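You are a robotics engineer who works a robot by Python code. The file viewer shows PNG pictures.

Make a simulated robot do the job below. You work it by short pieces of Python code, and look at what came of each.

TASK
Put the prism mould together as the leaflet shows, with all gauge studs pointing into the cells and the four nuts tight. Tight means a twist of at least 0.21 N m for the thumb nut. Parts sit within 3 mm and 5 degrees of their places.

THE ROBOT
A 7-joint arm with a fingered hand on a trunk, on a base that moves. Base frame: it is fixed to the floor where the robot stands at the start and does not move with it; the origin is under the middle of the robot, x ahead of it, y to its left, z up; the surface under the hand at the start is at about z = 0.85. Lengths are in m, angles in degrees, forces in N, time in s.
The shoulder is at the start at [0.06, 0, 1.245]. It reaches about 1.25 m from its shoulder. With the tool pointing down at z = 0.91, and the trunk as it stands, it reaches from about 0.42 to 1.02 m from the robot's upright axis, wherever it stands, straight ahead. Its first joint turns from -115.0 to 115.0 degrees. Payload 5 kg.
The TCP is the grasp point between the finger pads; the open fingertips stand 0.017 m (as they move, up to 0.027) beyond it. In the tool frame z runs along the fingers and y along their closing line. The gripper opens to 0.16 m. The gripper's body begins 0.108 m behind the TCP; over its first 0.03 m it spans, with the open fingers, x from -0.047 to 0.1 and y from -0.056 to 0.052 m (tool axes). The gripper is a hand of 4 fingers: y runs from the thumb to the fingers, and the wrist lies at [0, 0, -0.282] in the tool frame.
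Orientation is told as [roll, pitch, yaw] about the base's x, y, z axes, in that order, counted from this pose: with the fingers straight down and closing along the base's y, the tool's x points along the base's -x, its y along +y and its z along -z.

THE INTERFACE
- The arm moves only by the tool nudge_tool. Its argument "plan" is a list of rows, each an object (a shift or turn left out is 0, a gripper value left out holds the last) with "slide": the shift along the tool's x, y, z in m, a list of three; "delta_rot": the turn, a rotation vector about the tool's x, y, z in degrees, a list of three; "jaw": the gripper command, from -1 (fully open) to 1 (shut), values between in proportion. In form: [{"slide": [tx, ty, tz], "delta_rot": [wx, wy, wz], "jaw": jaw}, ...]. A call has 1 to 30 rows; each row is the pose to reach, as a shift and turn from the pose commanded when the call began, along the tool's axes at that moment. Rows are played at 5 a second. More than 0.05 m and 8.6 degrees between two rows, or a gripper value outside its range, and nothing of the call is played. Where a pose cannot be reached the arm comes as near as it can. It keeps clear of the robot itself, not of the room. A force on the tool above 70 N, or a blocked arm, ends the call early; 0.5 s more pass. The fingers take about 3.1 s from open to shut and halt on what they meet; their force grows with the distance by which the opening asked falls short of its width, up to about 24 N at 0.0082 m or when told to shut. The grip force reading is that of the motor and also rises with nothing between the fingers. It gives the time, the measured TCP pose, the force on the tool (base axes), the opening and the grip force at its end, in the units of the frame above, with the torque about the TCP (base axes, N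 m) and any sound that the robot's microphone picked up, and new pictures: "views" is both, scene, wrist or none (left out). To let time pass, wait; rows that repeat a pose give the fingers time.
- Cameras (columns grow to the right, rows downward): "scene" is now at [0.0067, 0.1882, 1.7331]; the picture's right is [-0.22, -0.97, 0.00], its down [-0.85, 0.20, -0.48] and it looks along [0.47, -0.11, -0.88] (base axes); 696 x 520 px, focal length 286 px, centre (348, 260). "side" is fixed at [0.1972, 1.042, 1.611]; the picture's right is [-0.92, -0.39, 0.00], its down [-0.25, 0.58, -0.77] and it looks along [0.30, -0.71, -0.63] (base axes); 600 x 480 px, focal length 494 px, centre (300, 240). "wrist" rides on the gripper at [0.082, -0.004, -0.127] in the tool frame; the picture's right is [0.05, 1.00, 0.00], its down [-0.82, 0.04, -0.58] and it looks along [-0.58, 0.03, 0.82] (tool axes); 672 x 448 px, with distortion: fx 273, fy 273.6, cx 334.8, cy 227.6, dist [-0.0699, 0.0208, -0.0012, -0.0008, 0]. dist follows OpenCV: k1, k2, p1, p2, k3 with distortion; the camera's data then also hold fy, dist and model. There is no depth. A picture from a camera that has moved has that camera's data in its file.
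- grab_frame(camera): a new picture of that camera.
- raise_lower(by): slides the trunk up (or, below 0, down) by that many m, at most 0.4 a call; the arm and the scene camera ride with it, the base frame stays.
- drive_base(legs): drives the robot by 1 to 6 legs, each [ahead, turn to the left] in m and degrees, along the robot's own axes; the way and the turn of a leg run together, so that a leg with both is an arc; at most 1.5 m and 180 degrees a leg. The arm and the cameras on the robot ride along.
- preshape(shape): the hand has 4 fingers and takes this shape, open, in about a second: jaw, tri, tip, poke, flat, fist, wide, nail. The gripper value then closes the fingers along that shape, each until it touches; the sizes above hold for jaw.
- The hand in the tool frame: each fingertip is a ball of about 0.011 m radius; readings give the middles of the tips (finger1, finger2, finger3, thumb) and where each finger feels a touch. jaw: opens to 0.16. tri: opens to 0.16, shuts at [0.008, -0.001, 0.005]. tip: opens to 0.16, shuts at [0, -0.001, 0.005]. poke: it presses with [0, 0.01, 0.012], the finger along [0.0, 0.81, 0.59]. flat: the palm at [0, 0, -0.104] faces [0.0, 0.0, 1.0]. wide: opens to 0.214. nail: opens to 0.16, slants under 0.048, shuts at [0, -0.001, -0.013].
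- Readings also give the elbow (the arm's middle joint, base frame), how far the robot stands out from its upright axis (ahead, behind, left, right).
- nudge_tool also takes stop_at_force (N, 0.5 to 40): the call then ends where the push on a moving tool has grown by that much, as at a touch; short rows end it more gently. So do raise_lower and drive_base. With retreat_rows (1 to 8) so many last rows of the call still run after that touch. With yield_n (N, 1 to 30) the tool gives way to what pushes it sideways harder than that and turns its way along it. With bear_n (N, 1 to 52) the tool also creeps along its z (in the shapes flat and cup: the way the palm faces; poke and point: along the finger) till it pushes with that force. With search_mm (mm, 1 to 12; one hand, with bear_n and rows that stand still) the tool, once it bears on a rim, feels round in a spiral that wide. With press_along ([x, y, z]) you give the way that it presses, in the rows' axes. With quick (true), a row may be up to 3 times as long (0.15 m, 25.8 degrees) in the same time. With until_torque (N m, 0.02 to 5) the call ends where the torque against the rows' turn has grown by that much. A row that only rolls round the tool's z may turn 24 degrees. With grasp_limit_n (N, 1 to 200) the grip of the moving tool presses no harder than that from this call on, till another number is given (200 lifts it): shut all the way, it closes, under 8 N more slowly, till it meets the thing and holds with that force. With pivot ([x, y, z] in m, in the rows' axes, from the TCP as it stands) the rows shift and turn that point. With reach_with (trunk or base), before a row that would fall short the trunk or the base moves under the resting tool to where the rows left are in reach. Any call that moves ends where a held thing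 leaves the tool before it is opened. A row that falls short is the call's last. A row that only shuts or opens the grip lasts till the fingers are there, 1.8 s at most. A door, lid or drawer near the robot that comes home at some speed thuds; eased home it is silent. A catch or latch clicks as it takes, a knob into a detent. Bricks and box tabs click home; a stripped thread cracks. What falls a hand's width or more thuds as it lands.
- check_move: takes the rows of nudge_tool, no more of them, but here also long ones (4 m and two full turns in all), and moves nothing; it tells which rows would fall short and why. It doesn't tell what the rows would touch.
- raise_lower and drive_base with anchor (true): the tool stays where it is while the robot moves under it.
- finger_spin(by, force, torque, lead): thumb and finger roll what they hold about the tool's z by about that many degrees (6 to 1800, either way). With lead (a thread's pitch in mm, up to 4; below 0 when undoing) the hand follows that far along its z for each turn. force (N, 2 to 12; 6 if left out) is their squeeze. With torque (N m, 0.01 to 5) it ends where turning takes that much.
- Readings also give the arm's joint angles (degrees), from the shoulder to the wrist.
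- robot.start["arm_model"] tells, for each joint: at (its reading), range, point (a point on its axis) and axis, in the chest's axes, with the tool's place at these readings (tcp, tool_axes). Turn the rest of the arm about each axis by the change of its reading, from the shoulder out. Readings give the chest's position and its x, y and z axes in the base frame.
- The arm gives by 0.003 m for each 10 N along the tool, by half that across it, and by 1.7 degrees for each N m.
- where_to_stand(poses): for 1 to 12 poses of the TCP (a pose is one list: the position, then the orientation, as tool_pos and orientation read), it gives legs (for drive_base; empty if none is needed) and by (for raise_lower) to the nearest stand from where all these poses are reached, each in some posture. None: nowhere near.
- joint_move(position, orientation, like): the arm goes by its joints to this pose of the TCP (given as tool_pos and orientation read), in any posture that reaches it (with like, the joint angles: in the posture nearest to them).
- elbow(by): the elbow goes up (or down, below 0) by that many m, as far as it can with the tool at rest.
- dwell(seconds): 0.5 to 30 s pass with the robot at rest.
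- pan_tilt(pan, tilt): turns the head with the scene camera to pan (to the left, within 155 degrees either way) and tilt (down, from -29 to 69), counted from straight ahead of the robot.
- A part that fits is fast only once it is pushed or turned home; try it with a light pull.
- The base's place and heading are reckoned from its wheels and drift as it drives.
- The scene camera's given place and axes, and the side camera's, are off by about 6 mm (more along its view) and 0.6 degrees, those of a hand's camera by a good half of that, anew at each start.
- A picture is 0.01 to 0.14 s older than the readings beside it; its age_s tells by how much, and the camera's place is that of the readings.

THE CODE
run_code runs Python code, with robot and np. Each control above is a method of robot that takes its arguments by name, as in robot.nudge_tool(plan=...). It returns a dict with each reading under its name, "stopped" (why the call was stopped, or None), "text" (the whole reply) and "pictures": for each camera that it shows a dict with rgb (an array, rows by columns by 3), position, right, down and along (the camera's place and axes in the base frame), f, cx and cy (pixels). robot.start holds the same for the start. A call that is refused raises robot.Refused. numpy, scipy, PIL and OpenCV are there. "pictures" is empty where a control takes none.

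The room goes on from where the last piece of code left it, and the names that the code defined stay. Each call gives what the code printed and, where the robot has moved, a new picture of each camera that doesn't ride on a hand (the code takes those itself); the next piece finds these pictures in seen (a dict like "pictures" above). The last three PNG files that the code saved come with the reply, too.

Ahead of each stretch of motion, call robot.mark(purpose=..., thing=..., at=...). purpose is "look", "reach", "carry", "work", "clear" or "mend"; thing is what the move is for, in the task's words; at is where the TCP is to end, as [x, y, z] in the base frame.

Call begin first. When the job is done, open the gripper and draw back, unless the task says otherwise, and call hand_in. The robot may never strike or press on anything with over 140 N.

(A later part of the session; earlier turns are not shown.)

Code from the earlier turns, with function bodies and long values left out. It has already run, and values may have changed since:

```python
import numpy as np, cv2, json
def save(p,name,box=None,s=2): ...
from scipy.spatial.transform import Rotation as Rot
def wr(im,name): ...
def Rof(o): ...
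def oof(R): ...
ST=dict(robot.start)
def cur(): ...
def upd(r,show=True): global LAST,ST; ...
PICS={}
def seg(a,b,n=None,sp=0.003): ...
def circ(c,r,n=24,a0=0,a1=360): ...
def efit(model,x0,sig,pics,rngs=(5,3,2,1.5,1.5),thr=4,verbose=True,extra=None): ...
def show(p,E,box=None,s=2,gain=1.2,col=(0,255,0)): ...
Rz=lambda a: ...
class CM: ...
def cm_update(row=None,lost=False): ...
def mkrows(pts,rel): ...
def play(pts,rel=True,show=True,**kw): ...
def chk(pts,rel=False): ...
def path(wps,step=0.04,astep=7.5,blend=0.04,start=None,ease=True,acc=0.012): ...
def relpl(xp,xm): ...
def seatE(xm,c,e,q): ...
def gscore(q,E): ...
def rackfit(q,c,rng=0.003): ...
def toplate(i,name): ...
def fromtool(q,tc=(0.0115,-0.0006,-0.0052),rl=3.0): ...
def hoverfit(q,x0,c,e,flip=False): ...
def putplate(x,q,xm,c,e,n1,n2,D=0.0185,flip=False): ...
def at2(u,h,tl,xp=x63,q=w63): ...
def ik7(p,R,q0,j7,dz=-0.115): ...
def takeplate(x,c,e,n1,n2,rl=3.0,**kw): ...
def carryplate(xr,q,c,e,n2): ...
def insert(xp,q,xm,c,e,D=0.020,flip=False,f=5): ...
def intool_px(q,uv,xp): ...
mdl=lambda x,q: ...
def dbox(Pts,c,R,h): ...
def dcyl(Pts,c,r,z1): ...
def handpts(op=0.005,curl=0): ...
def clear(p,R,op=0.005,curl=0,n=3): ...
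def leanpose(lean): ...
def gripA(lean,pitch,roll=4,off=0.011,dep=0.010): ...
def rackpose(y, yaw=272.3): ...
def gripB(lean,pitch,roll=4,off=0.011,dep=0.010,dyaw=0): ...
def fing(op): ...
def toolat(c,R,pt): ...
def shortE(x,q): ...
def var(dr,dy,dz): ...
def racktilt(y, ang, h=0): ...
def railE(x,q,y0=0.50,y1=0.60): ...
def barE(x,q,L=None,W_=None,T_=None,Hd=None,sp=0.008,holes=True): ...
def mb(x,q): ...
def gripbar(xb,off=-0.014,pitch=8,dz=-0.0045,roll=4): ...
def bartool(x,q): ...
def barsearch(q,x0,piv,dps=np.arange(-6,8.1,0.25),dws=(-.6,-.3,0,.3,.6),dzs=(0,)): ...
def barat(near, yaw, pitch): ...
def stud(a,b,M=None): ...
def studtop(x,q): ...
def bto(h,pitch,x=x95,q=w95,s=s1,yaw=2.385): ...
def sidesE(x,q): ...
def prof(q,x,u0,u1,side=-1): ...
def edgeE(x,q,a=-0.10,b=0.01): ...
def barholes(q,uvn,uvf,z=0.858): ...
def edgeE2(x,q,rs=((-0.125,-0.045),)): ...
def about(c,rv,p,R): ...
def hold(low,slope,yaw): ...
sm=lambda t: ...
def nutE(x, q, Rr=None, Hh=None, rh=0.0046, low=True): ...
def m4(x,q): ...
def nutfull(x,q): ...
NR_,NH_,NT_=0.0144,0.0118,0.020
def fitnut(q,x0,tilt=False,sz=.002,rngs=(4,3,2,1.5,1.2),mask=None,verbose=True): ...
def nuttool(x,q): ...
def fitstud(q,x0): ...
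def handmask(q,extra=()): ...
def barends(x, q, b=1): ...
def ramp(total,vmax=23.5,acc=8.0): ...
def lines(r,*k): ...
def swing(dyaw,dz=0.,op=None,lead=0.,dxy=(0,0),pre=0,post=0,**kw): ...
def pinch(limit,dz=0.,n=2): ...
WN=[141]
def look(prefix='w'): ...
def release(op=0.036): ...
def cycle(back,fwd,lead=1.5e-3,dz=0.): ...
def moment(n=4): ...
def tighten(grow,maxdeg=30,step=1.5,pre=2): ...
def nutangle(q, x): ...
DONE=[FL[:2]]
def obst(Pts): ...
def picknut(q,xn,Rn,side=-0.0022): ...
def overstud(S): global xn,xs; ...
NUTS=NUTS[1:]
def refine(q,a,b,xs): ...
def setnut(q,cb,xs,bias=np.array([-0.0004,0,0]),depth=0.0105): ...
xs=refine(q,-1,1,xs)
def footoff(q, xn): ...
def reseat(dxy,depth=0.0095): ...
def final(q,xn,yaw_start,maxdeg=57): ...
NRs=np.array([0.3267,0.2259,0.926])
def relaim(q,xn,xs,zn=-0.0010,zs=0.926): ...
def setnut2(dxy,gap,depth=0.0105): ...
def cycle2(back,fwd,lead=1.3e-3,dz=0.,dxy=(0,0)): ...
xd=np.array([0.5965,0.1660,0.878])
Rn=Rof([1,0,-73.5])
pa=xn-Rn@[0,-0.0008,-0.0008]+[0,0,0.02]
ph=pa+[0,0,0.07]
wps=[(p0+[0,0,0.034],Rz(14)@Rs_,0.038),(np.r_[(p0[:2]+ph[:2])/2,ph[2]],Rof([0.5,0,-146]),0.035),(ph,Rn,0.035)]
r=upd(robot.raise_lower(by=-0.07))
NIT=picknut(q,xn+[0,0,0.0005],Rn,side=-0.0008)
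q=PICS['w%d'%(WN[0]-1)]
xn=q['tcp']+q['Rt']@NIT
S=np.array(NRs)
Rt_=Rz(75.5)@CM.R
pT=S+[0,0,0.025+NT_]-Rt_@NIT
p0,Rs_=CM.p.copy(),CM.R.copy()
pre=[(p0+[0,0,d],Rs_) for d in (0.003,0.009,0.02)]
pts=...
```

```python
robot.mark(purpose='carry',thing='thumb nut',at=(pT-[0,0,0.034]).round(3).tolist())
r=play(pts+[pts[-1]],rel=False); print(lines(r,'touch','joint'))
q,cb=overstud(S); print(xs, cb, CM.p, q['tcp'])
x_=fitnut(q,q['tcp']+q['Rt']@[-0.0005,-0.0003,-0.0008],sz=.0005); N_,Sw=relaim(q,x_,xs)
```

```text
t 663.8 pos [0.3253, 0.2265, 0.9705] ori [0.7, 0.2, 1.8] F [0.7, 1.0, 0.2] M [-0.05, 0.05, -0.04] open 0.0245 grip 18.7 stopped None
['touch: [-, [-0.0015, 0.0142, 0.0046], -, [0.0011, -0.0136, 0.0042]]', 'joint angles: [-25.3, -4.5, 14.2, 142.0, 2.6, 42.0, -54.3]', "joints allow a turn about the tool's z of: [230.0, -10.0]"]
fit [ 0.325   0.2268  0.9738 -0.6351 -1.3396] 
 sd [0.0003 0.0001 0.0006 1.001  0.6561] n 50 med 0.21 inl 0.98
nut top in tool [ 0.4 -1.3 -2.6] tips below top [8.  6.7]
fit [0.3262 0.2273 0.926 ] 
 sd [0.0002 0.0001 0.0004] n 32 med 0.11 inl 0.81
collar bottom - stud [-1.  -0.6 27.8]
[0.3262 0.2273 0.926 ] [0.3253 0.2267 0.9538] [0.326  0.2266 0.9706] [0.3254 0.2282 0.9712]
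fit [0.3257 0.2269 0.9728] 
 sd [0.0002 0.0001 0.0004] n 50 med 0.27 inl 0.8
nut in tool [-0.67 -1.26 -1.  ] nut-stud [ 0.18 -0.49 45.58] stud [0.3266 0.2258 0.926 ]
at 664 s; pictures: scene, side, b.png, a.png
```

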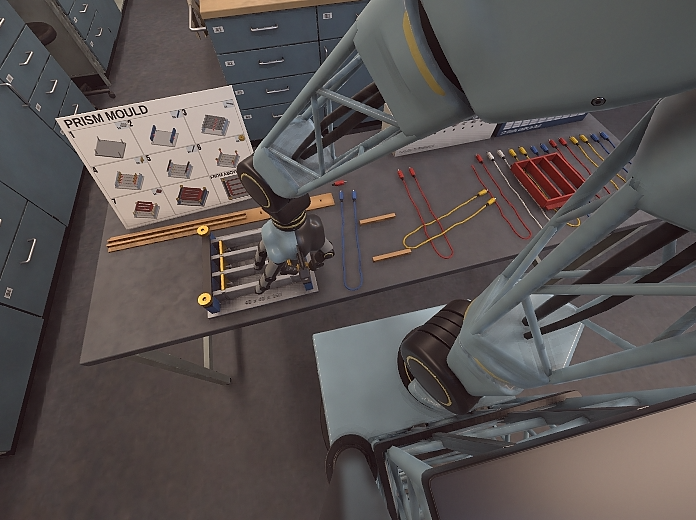

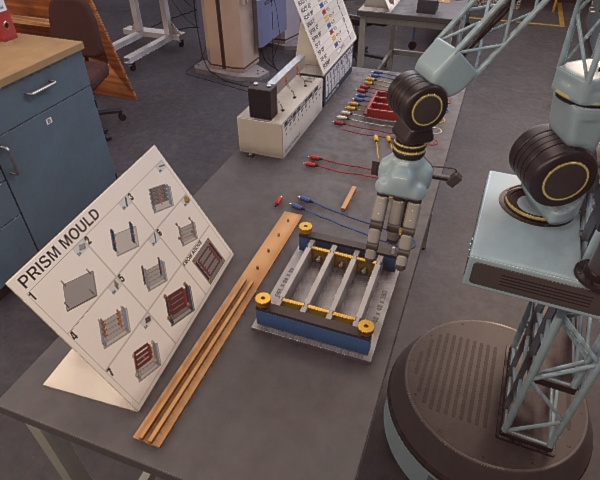

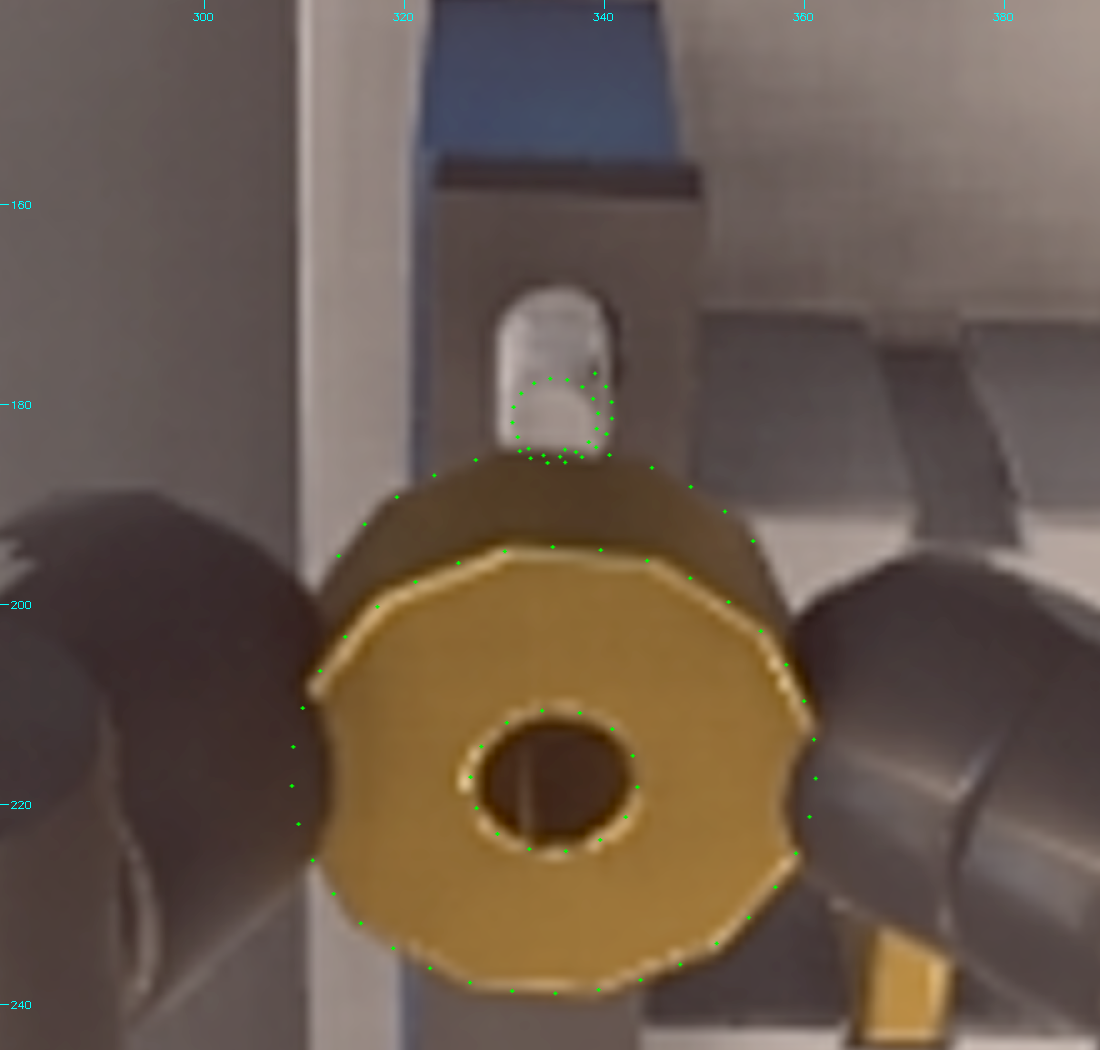

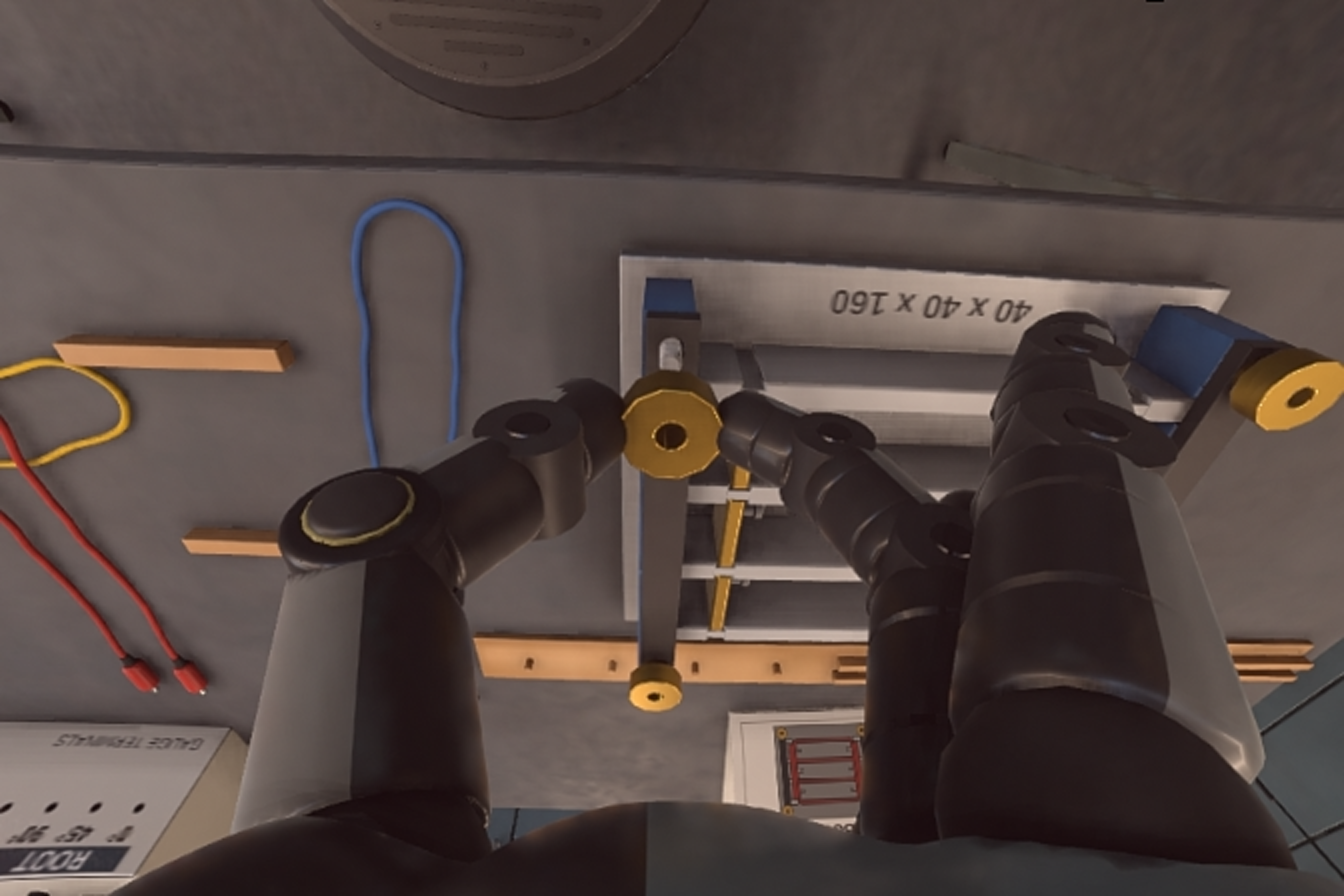

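```python
def fitstud2(q,x0):
    def mdl(x,q):
        d=q['position']-x; a=np.degrees(np.arctan2(d[1],d[0])); u=np.array([-np.sin(np.radians(a)),np.cos(np.radians(a)),0])
        return np.vstack([circ(x-[0,0,0.013],0.004,10,a-60,a+60)]+[seg(x+s*0.004*u-[0,0,0.002],x+s*0.004*u-[0,0,0.012],n=6) for s in (-1,1)])
    return efit(mdl,x0,[.002,.002,.00001],[q],rngs=(2,1.5,1.2),thr=3,verbose=False)
q6=PICS['w166']; print('FR',fitstud2(q6,[0.5266,0.2332,0.9261])-[0.5266,0.2332,0.9261])
xs2=fitstud2(q,xs); print('NR',xs2-xs); relaim(q,x_,xs2); print(oof(CM.R))
pS=CM.p-[0,0,0.036]
for y1 in (-205,60,100,135):
    ys=np.linspace(2,y1,12)
    print(y1,robot.check_move(plan=mkrows([(pS,CM.R)]+[(pS,Rof([0,0,y])) for y in ys],False))['text'].split('\n')[0][:400])
```

```text
FR [-0.0003  0.      0.    ]
NR [ 0.  0. -0.]
nut in tool [-0.67 -1.26 -1.  ] nut-stud [ 0.14 -0.49 45.58] stud [0.3266 0.2258 0.926 ]
[0.922  0.0584 2.0443]
-205 would fall short: row 12, 13 (row 12: joint 7 at its end (1 is at the shoulder); short by 0.0 m and 52.0 degrees; another posture of the arm reaches the last pose; with reach_with the robot looks for a place from which the rows are in reach)
60 every row is in reach
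100 every row is in reach
135 would fall short: row 13 (row 13: joint 7 at its end (1 is at the shoulder); short by 0.0 m and 12.0 degrees; the last pose is in reach with the trunk moved by -0.05 m; with reach_with the robot looks for a place from which the rows are in reach)
at 664 s; pictures: scene, side
```

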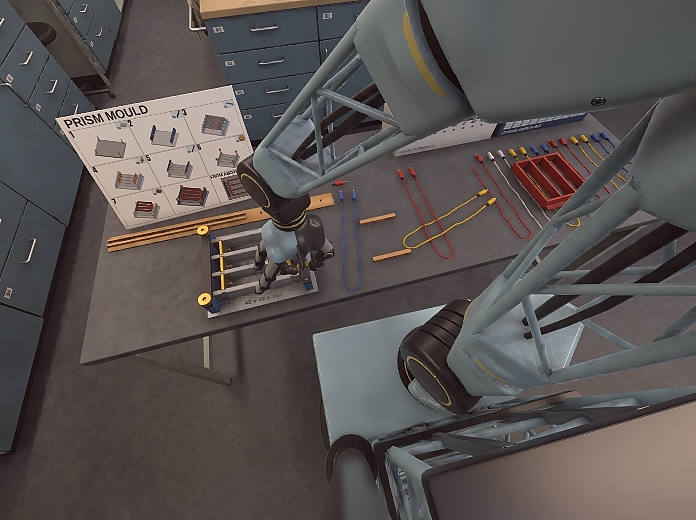

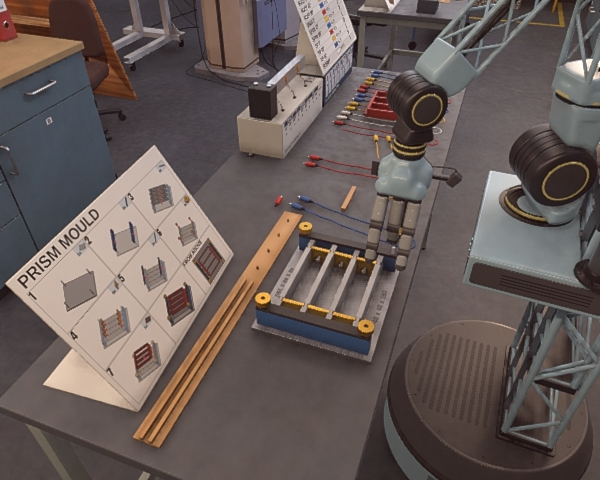

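```python
sank,r=setnut2([-0.0006,0.00045],0.0256); print(lines(r,'joint'))
q=look(); xn=fitnut(q,q['tcp']+q['Rt']@[-0.0008,-0.001,-0.001],sz=.0005); nuttool(xn,q)
wr(show(q,nutE(xn,q),(280,140,390,245),s=10,gain=1.3),'b.png')
```

```text
t 668.1 pos [0.3258, 0.2279, 0.935] ori [0.9, 0.2, 1.6] F [0.8, -1.5, 0.6] M [0.1, 0.01, 0.03] open 0.0233 grip 18.1 stopped stopped in row 12: the force on the tool changed by as much as was asked; the commanded pose now lies on the row's line, as far along as the tool got
collar below stud top 0.01 ['touch: [-, [-0.0009, 0.0141, 0.0059], -, [0.0017, -0.0145, 0.0032]]']
['joint angles: [-27.7, -0.9, 12.1, 143.9, 1.7, 36.6, -53.3]', "joints allow a turn about the tool's z of: [220.0, -90.0]"]
fit [0.3246 0.2264 0.9378] 
 sd [0.0002 0.0001 0.0004] n 49 med 0.27 inl 0.86
nut top in tool [ 0.1 -0.8 -1.8] tips below top [8.  5.8]
at 668 s; pictures: scene, side, b.png
```

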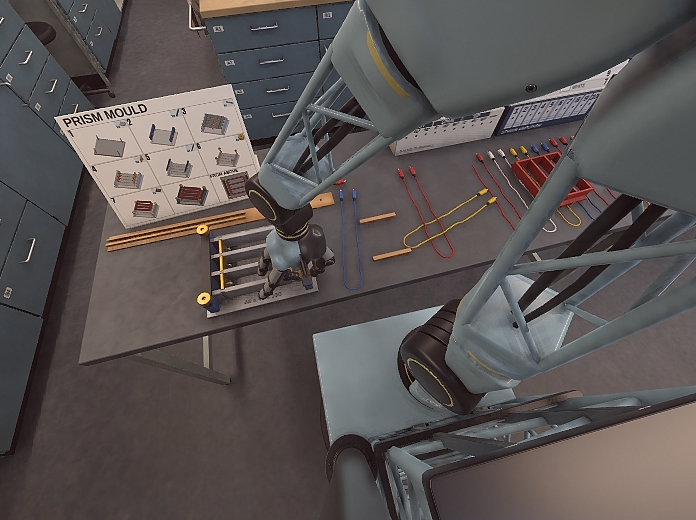

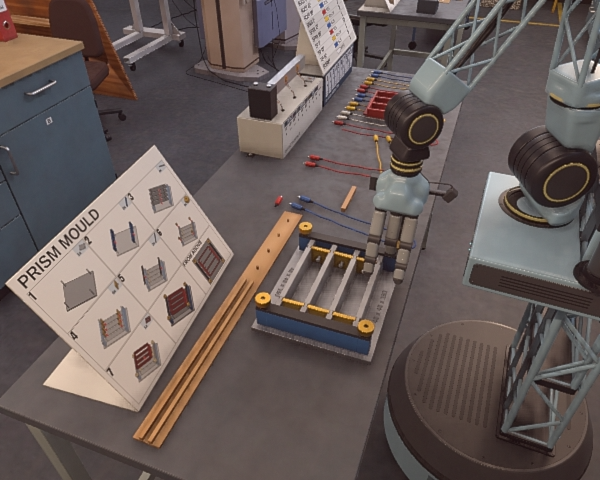

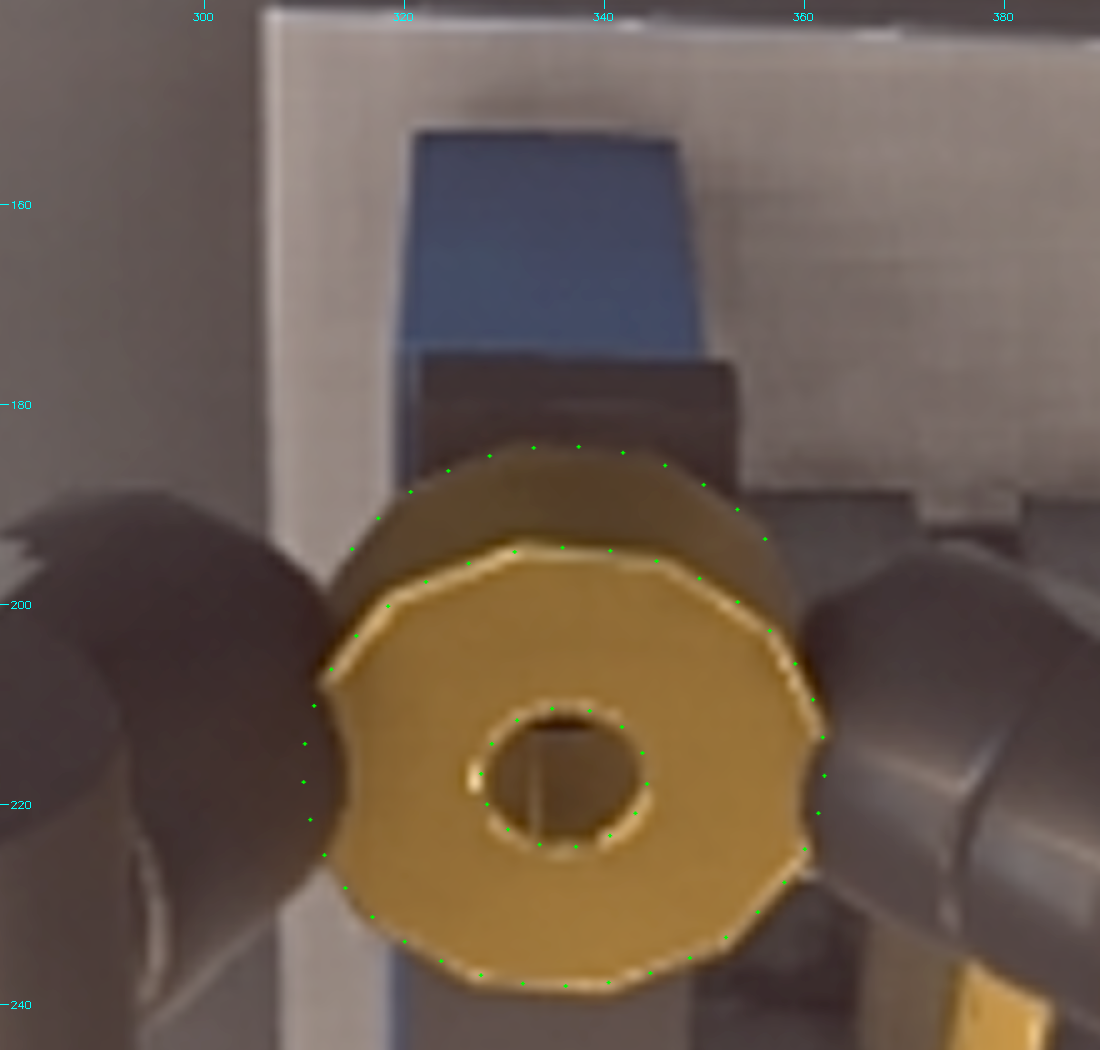

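```python
print(CM.p,oof(CM.R))
robot.mark(purpose='work',thing='thumb nut',at=[0.326,0.227,0.931])
r=swing(-212,lead=1.3e-3,post=1,until_torque=0.10,grasp_limit_n=12,dz=-0.0005); print(lines(r,'touch','sound','heard','joint','arm'))
q=look(); xn=fitnut(q,q['tcp']+q['Rt']@[0,-0.0005,-0.001],sz=.001); nuttool(xn,q); print(CM.p)
wr(show(q,nutE(xn,q),(280,140,390,245),s=10,gain=1.3),'b.png')
```

```text
[0.3258 0.2279 0.935 ] [0.9188 0.0877 1.951 ]
t 671.6 pos [0.3241, 0.2266, 0.9348] ori [0.3, -0.1, 149.8] F [-1.1, -0.5, 2.0] M [-0.07, 0.01, 0.06] open 0.0234 grip 11.9 stopped None
['touch: [-, [-0.0009, 0.0138, 0.0056], -, [0.0007, -0.0138, 0.0039]]', 'joint angles: [-25.1, -0.4, 15.5, 143.5, 0.0, 37.3, 160.8]', "joints allow a turn about the tool's z of: [10.0, -130.0]"]
fit [0.3255 0.2283 0.9369] 
 sd [0.0003 0.0001 0.0005] n 49 med 0.17 inl 1.0
nut top in tool [ 0.3 -1.6 -1.5] tips below top [7.2 5.6]
[0.3249 0.2272 0.9348]
at 672 s; pictures: scene, side, b.png
```

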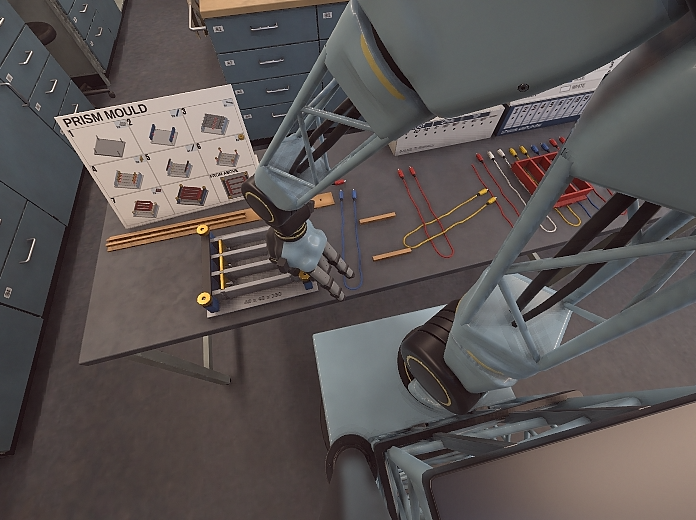

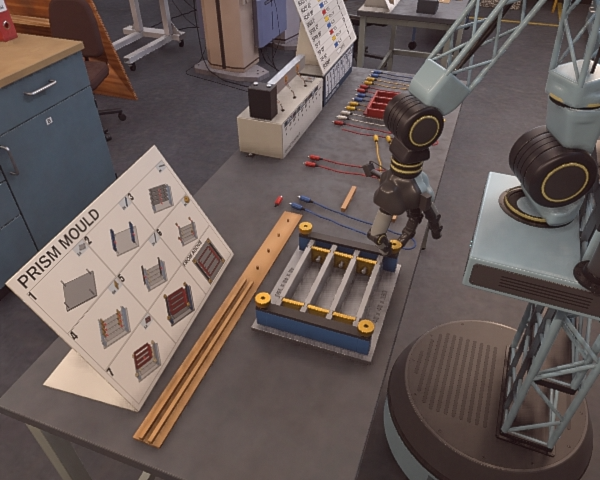

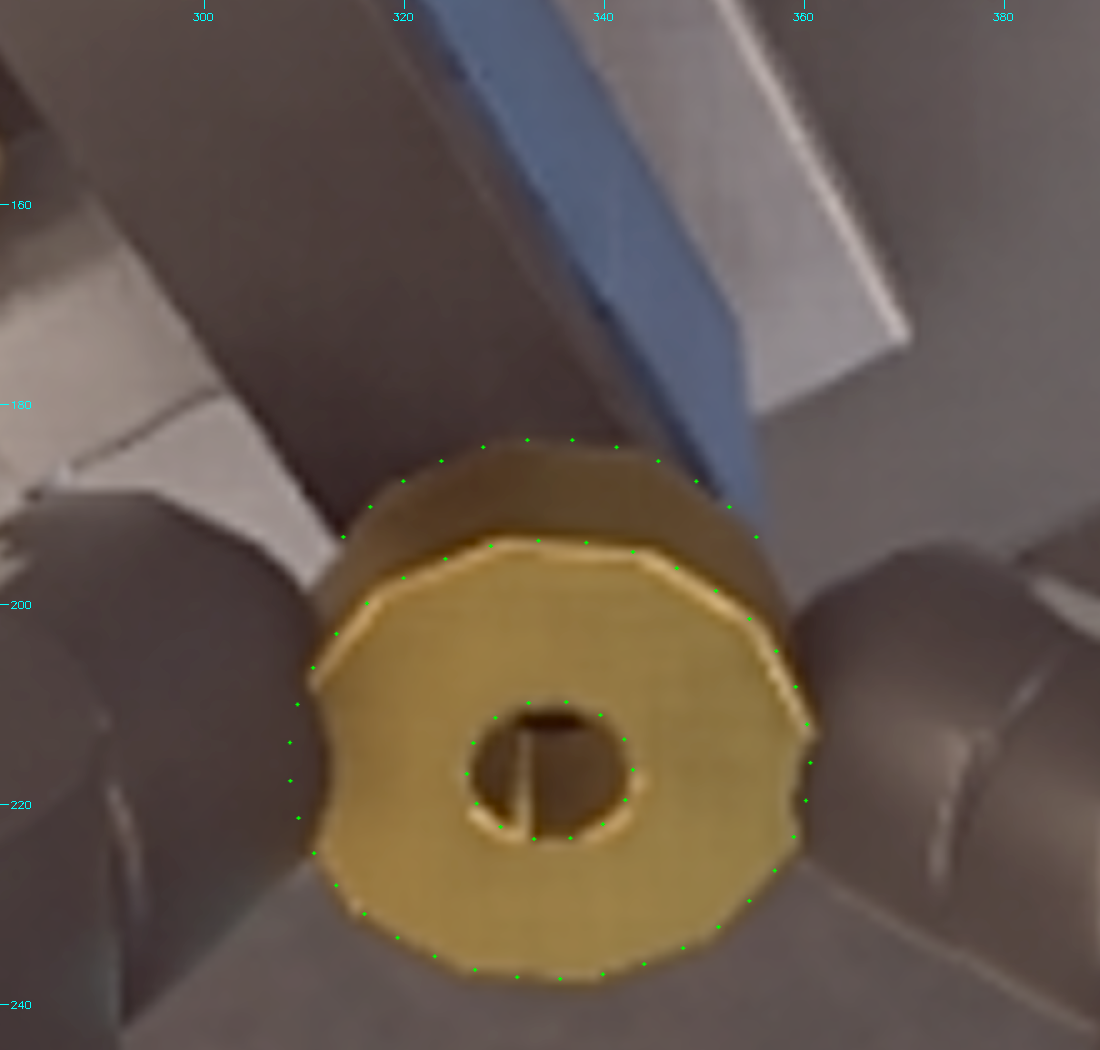

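```python
def cycle3(back,fwd,lead=1.3e-3,dz=0.,dxy=(0,0)):
    y0=oof(CM.R)[2]; p0=CM.p.copy()
    release(); r=swing(back,dz=dz,op=0.036,dxy=dxy,show=False)
    print('back:',r['tool_pos'],r['orientation'],r['stopped'],lines(r,'joint a'))
    assert not r['stopped'] and np.linalg.norm(np.array(r['tool_pos'])-p0)<0.0035 and abs((r['orientation'][2]-y0-back+180)%360-180)<12
    r=pinch(12,n=2)
    r=swing(-fwd,lead=lead,post=1,until_torque=0.10); print(lines(r,'touch','sound','heard','joint a'))
    q=look(); x=fitnut(q,q['tcp']+q['Rt']@[0,-0.0005,-0.001],sz=.001,verbose=False); nuttool(x,q); print(x,CM.p,nutangle(q,x))
    return r,q,x
r,q,xn=cycle3(300,300,dxy=(0.0002,0.0002),dz=-0.0003)
if not r['stopped']: r,q,xn=cycle3(300,300)
wr(show(q,nutE(xn,q),(280,140,390,245),s=10,gain=1.3),'b.png')
```

```text
back: [0.3265, 0.2282, 0.9358] [0.0, 0.1, 89.7] None ['joint angles: [-26.4, -0.6, 14.1, 143.6, 0.2, 37.0, -139.4]']
t 679.1 pos [0.3262, 0.2283, 0.9353] ori [0.0, 0.1, 89.8] F [-0.8, -0.3, 0.1] M [0.03, 0.07, 0.0] open 0.0251 grip 12.3 stopped None
t 683.8 pos [0.3255, 0.2275, 0.933] ori [-0.1, -0.1, 149.6] F [0.2, -0.5, -0.5] M [0.01, 0.03, 0.06] open 0.0251 grip 12.1 stopped None
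['touch: [-, [-0.0013, 0.0145, 0.0056], -, [0.0011, -0.015, 0.0037]]', 'joint angles: [-22.9, -0.5, 17.5, 143.7, 0.4, 36.8, 160.6]']
nut top in tool [ 0.2 -1.4 -1.8] tips below top [7.6 5.3]
[0.3261 0.2286 0.9349] [0.3255 0.2276 0.934 ] (np.float64(12.2), np.float64(0.18))
back: [0.3258, 0.2268, 0.9339] [0.0, 0.0, 89.8] None ['joint angles: [-24.3, -0.5, 16.1, 143.6, 0.2, 36.9, -139.5]']
t 691.6 pos [0.3255, 0.2269, 0.9334] ori [0.0, 0.0, 89.7] F [-1.5, 0.1, 0.5] M [-0.04, 0.04, -0.05] open 0.0235 grip 12.0 stopped None
t 696.1 pos [0.3248, 0.2265, 0.9326] ori [0.0, 0.2, 149.7] F [-3.1, 0.4, -0.1] M [-0.02, -0.02, 0.0] open 0.0237 grip 11.7 stopped None
['touch: [-, [0.0004, 0.0142, 0.006], -, [-0.0014, -0.0143, 0.0042]]', 'joint angles: [-22.1, -0.3, 18.5, 143.8, 0.0, 36.5, 161.0]']
nut top in tool [-0.  -1.  -1.4] tips below top [7.9 5.2]
[0.3257 0.2282 0.935 ] [0.3256 0.2273 0.9328] (np.float64(15.1), np.float64(0.18))
at 696 s; pictures: scene, side, b.png
```

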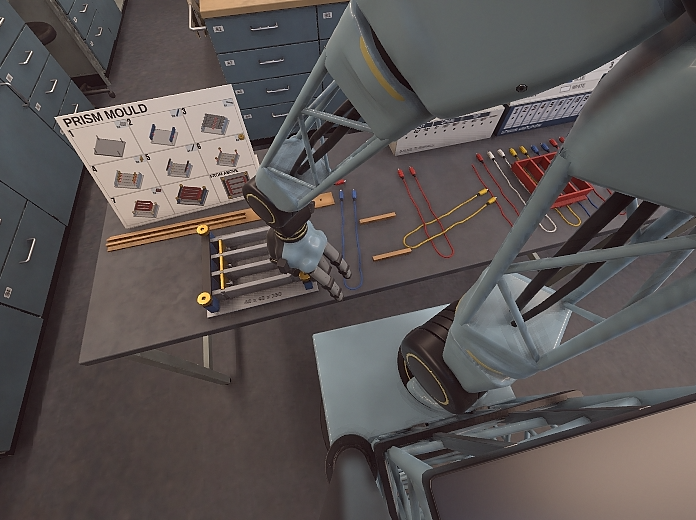

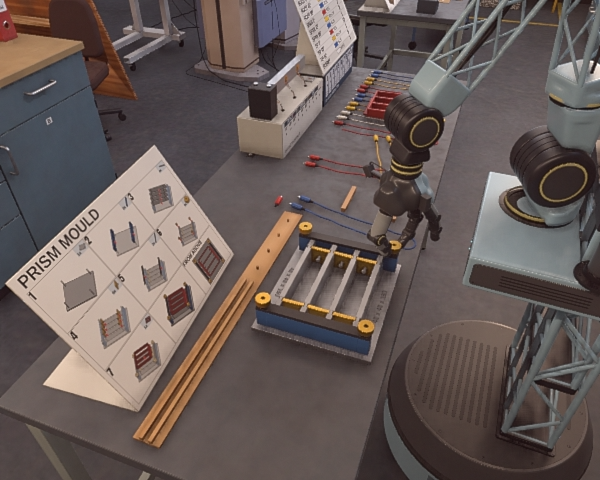

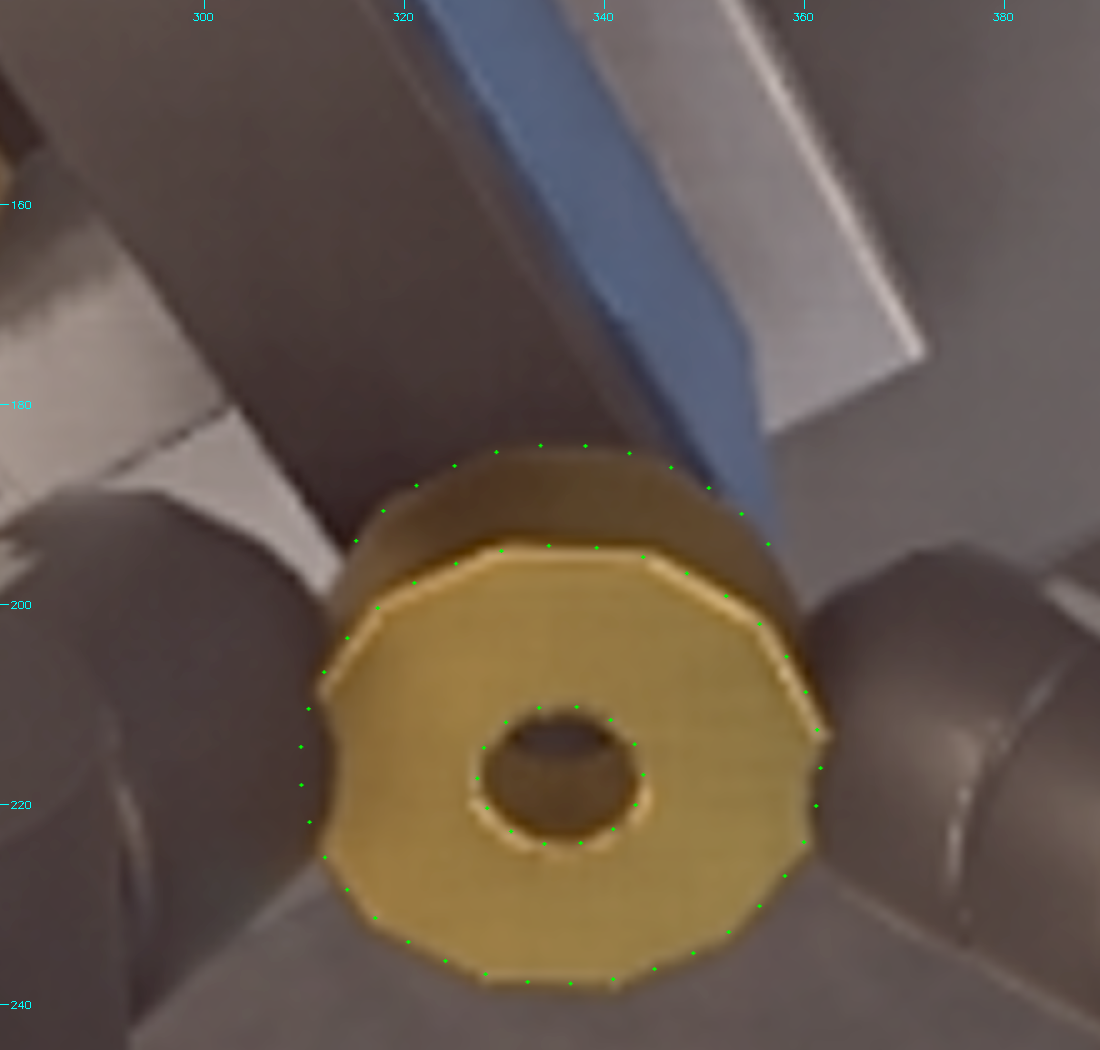

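```python
r,q,xn=cycle3(300,300,dz=-0.0008,dxy=(-0.0002,0))
if not r['stopped']: r,q,xn=cycle3(300,300,dz=-0.0003)
wr(show(q,nutE(xn,q),(280,140,390,245),s=10,gain=1.3),'b.png')
```

```text
back: [0.3258, 0.2276, 0.9334] [0.1, -0.1, 89.8] None ['joint angles: [-23.3, -0.4, 17.2, 143.6, 0.3, 36.9, -139.7]']
t 703.6 pos [0.3256, 0.2275, 0.933] ori [0.2, 0.1, 89.6] F [-0.6, 0.4, 0.0] M [0.0, 0.0, 0.05] open 0.023 grip 12.2 stopped None
t 707.8 pos [0.326, 0.2264, 0.9323] ori [0.1, -0.1, 149.5] F [0.1, 1.2, 0.2] M [0.02, 0.05, 0.09] open 0.023 grip 11.5 stopped None
['touch: [-, [-0.0009, 0.0137, 0.0057], -, [0.0008, -0.0143, 0.0037]]', 'joint angles: [-21.3, -0.2, 19.2, 143.7, 0.3, 36.7, 160.7]']
nut top in tool [ 0.2 -1.  -1. ] tips below top [7.2 4.9]
[0.3252 0.2268 0.9334] [0.3255 0.2272 0.9324] (np.float64(14.4), np.float64(0.17))
back: [0.326, 0.2278, 0.9325] [0.0, -0.1, 89.9] None ['joint angles: [-22.5, -0.4, 18.0, 143.7, 0.3, 36.6, -139.5]']
t 715.4 pos [0.3257, 0.2279, 0.932] ori [0.1, -0.1, 89.8] F [-1.0, -0.1, -0.1] M [-0.02, 0.03, 0.02] open 0.0253 grip 12.1 stopped None
t 719.6 pos [0.3255, 0.228, 0.9315] ori [0.2, -0.3, 149.3] F [-1.4, 0.2, 0.6] M [-0.02, -0.02, 0.05] open 0.0254 grip 12.3 stopped None
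['touch: [-, [0.0015, 0.0146, 0.0052], -, [-0.0003, -0.015, 0.0036]]', 'joint angles: [-21.1, -0.1, 19.3, 143.8, 0.5, 36.5, 160.6]']
nut top in tool [ 0.7 -1.1 -1.2] tips below top [6.6 4.8]
[0.3259 0.2287 0.9335] [0.3256 0.2273 0.9315] (np.float64(14.1), np.float64(0.16))
at 720 s; pictures: scene, side, b.png
```

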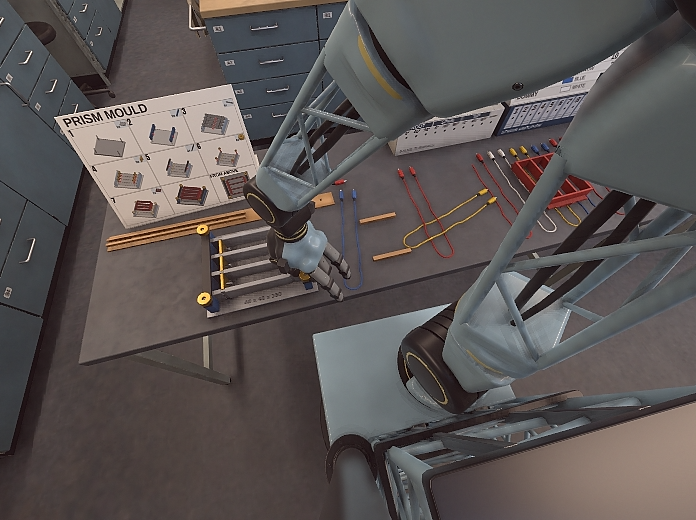

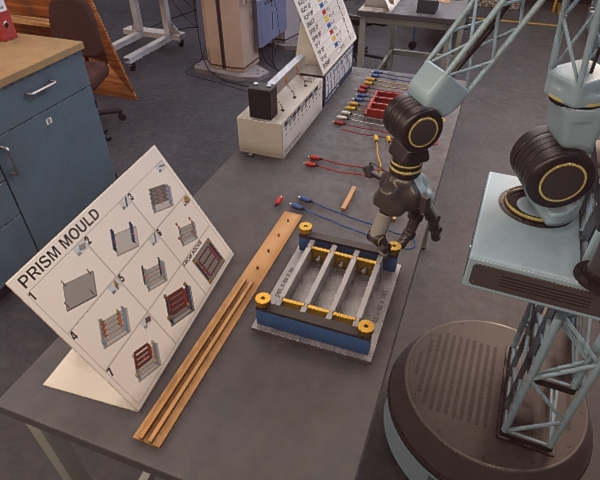

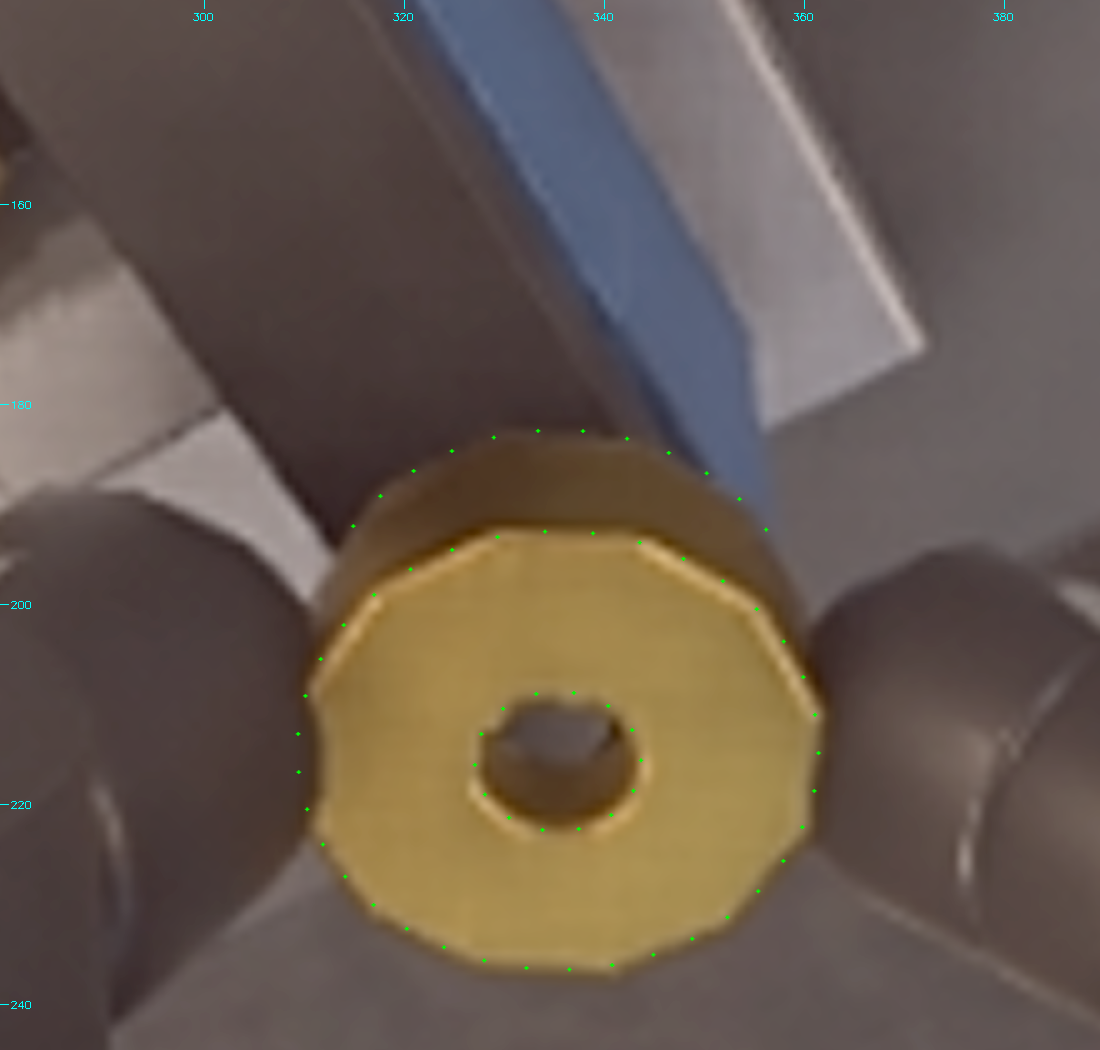

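```python
p0=CM.p.copy()
release(); r=swing(240,dz=-0.0003,op=0.036,dxy=(0.0002,0),show=False); print(r['tool_pos'],r['orientation'])
assert not r['stopped'] and np.linalg.norm(np.array(r['tool_pos'])-p0)<0.0035
r=pinch(24,n=2)
p,R=CM.p.copy(),CM.R.copy()
ang=np.cumsum([5,13,21,23,21,15,10,7,6,5]+[4]*20)
pts=[(p+R@[0,0,min(a,150)/360*1.3e-3],R@Rot.from_euler('z',a,degrees=True).as_matrix(),0.0) for a in ang]
y0=oof(R)[2]
r=play(pts,rel=False,until_torque=0.30,grasp_limit_n=24); print('turned',(y0-r['orientation'][2])%360,lines(r,'touch','sound','heard'))
print(moment(2))
q=look(); xn=fitnut(q,q['tcp']+q['Rt']@[0,-0.001,-0.001],verbose=False); nuttool(xn,q); print(xn,nutangle(q,xn),'if it followed',(14.1+oof(q['Rt'])[2]-y0)%30)
wr(show(q,nutE(xn,q),(280,140,390,245),s=10,gain=1.3),'b.png')
```

```text
[0.326, 0.2282, 0.9319] [0.3, 0.0, 29.9]
t 727.1 pos [0.3251, 0.2277, 0.9307] ori [0.4, 0.1, 29.7] F [-2.7, 2.0, 0.6] M [0.05, 0.05, 0.03] open 0.0239 grip 24.3 stopped None
t 733.2 pos [0.3265, 0.2265, 0.9301] ori [0.0, 0.2, -119.2] F [-0.2, -0.9, -0.3] M [0.02, -0.03, 0.25] open 0.0241 grip 24.2 stopped stopped in row 17: the torque grew by the amount asked; the commanded pose is now the measured one
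turned 148.95303556318837 ['touch: [-, [-0.0008, 0.0131, 0.0058], -, [0.0023, -0.0152, 0.0035]]']
(np.float64(0.26), [0.27, 0.25])
nut top in tool [ 0.5 -1.4 -1.5] tips below top [7.4 4.4]
[0.3256 0.2277 0.9315] (np.float64(19.0), np.float64(0.19)) if it followed 15.144899047645879
at 734 s; pictures: scene, side, b.png
```

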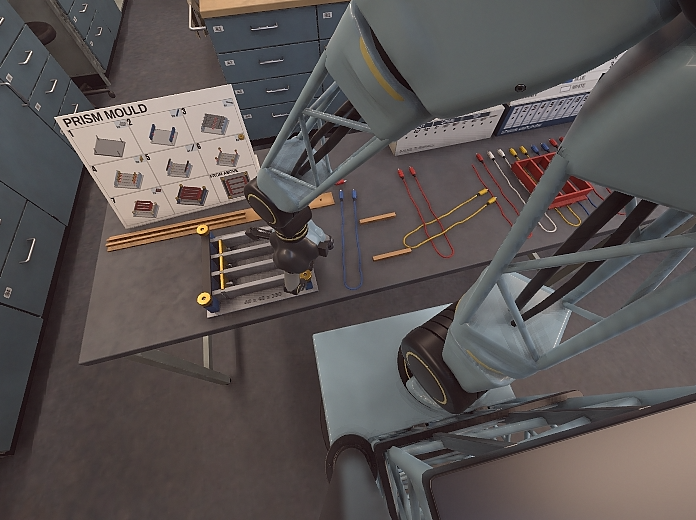

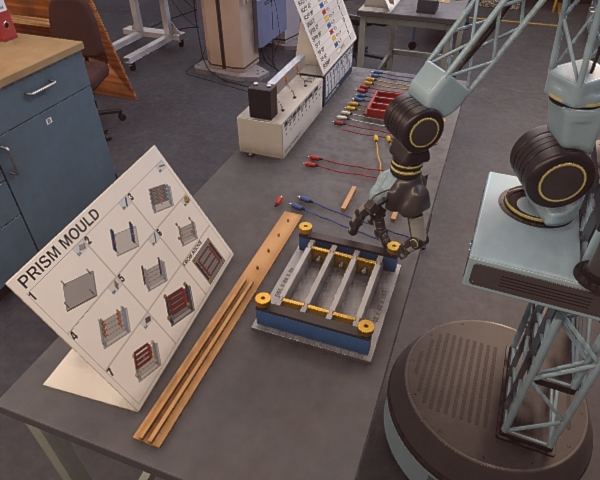

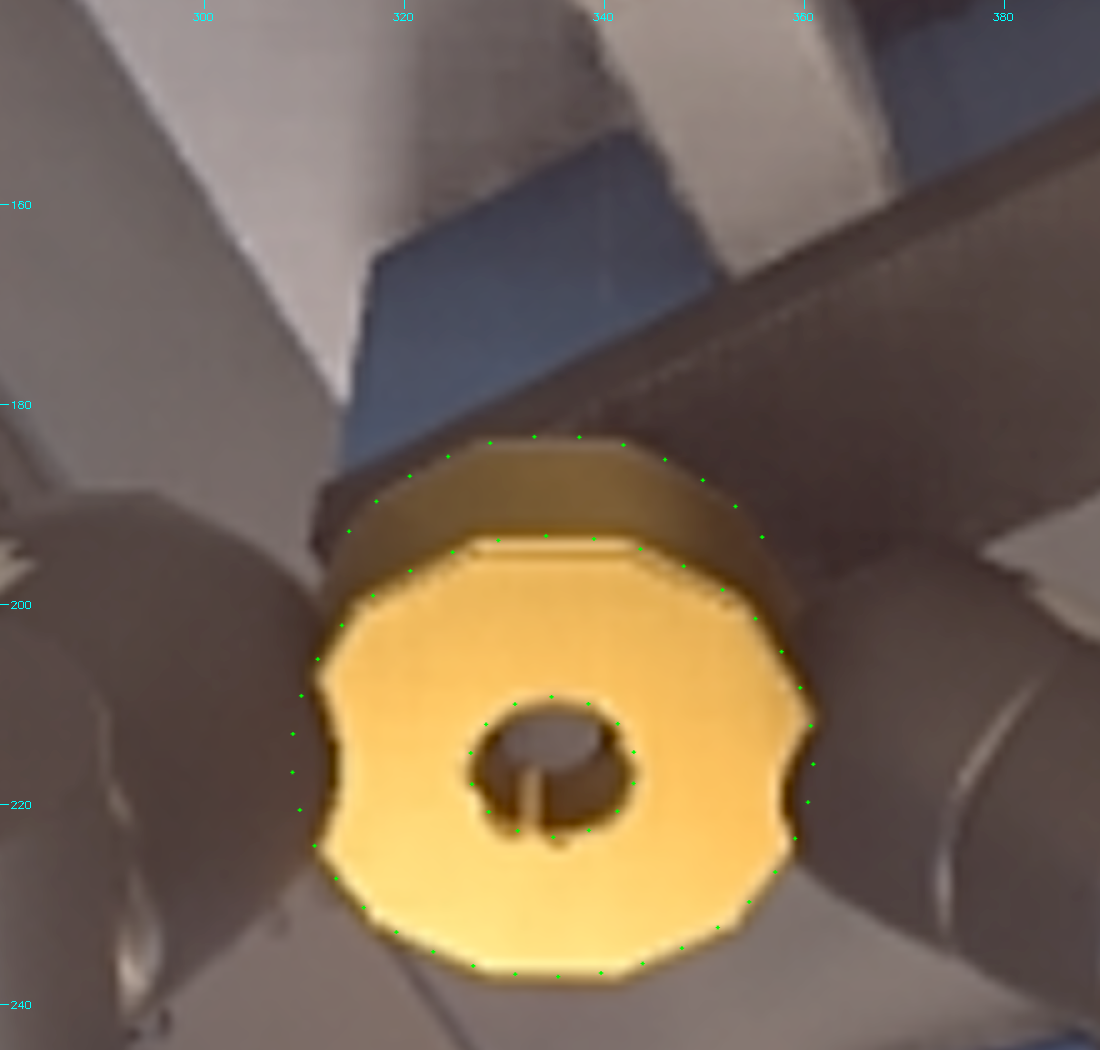

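```python
va=nutangle(q,xn)[0]; y0=oof(q['Rt'])[2]
r=tighten(0.09,maxdeg=6,step=2,pre=0)
print(moment(2))
q=look(); xn=fitnut(q,q['tcp']+q['Rt']@[0,-0.001,-0.001],verbose=False); nuttool(xn,q); print(xn,nutangle(q,xn),'if it followed',(va+oof(q['Rt'])[2]-y0)%30)
save(q,'a.png',s=2)
```

```text
t 735.2 pos [0.3265, 0.2265, 0.9301] ori [0.2, 0.3, -121.5] F [-0.2, -0.5, -1.0] M [-0.03, -0.03, 0.2] open 0.0241 grip 24.2 stopped stopped in row 3: the torque grew by the amount asked; the commanded pose is now the measured one
turned 2.3 ['moment: [-0.03, -0.03, 0.2]', 'touch: [-, [-0.0004, 0.0139, 0.0068], -, [0.0015, -0.015, 0.0023]]']
(np.float64(0.225), [0.23, 0.22])
nut top in tool [ 0.6 -1.4 -1.7] tips below top [7.5 4.7]
[0.3245 0.2277 0.9323] (np.float64(16.0), np.float64(0.17)) if it followed 16.661473503624336
at 736 s; pictures: scene, side, a.png
```

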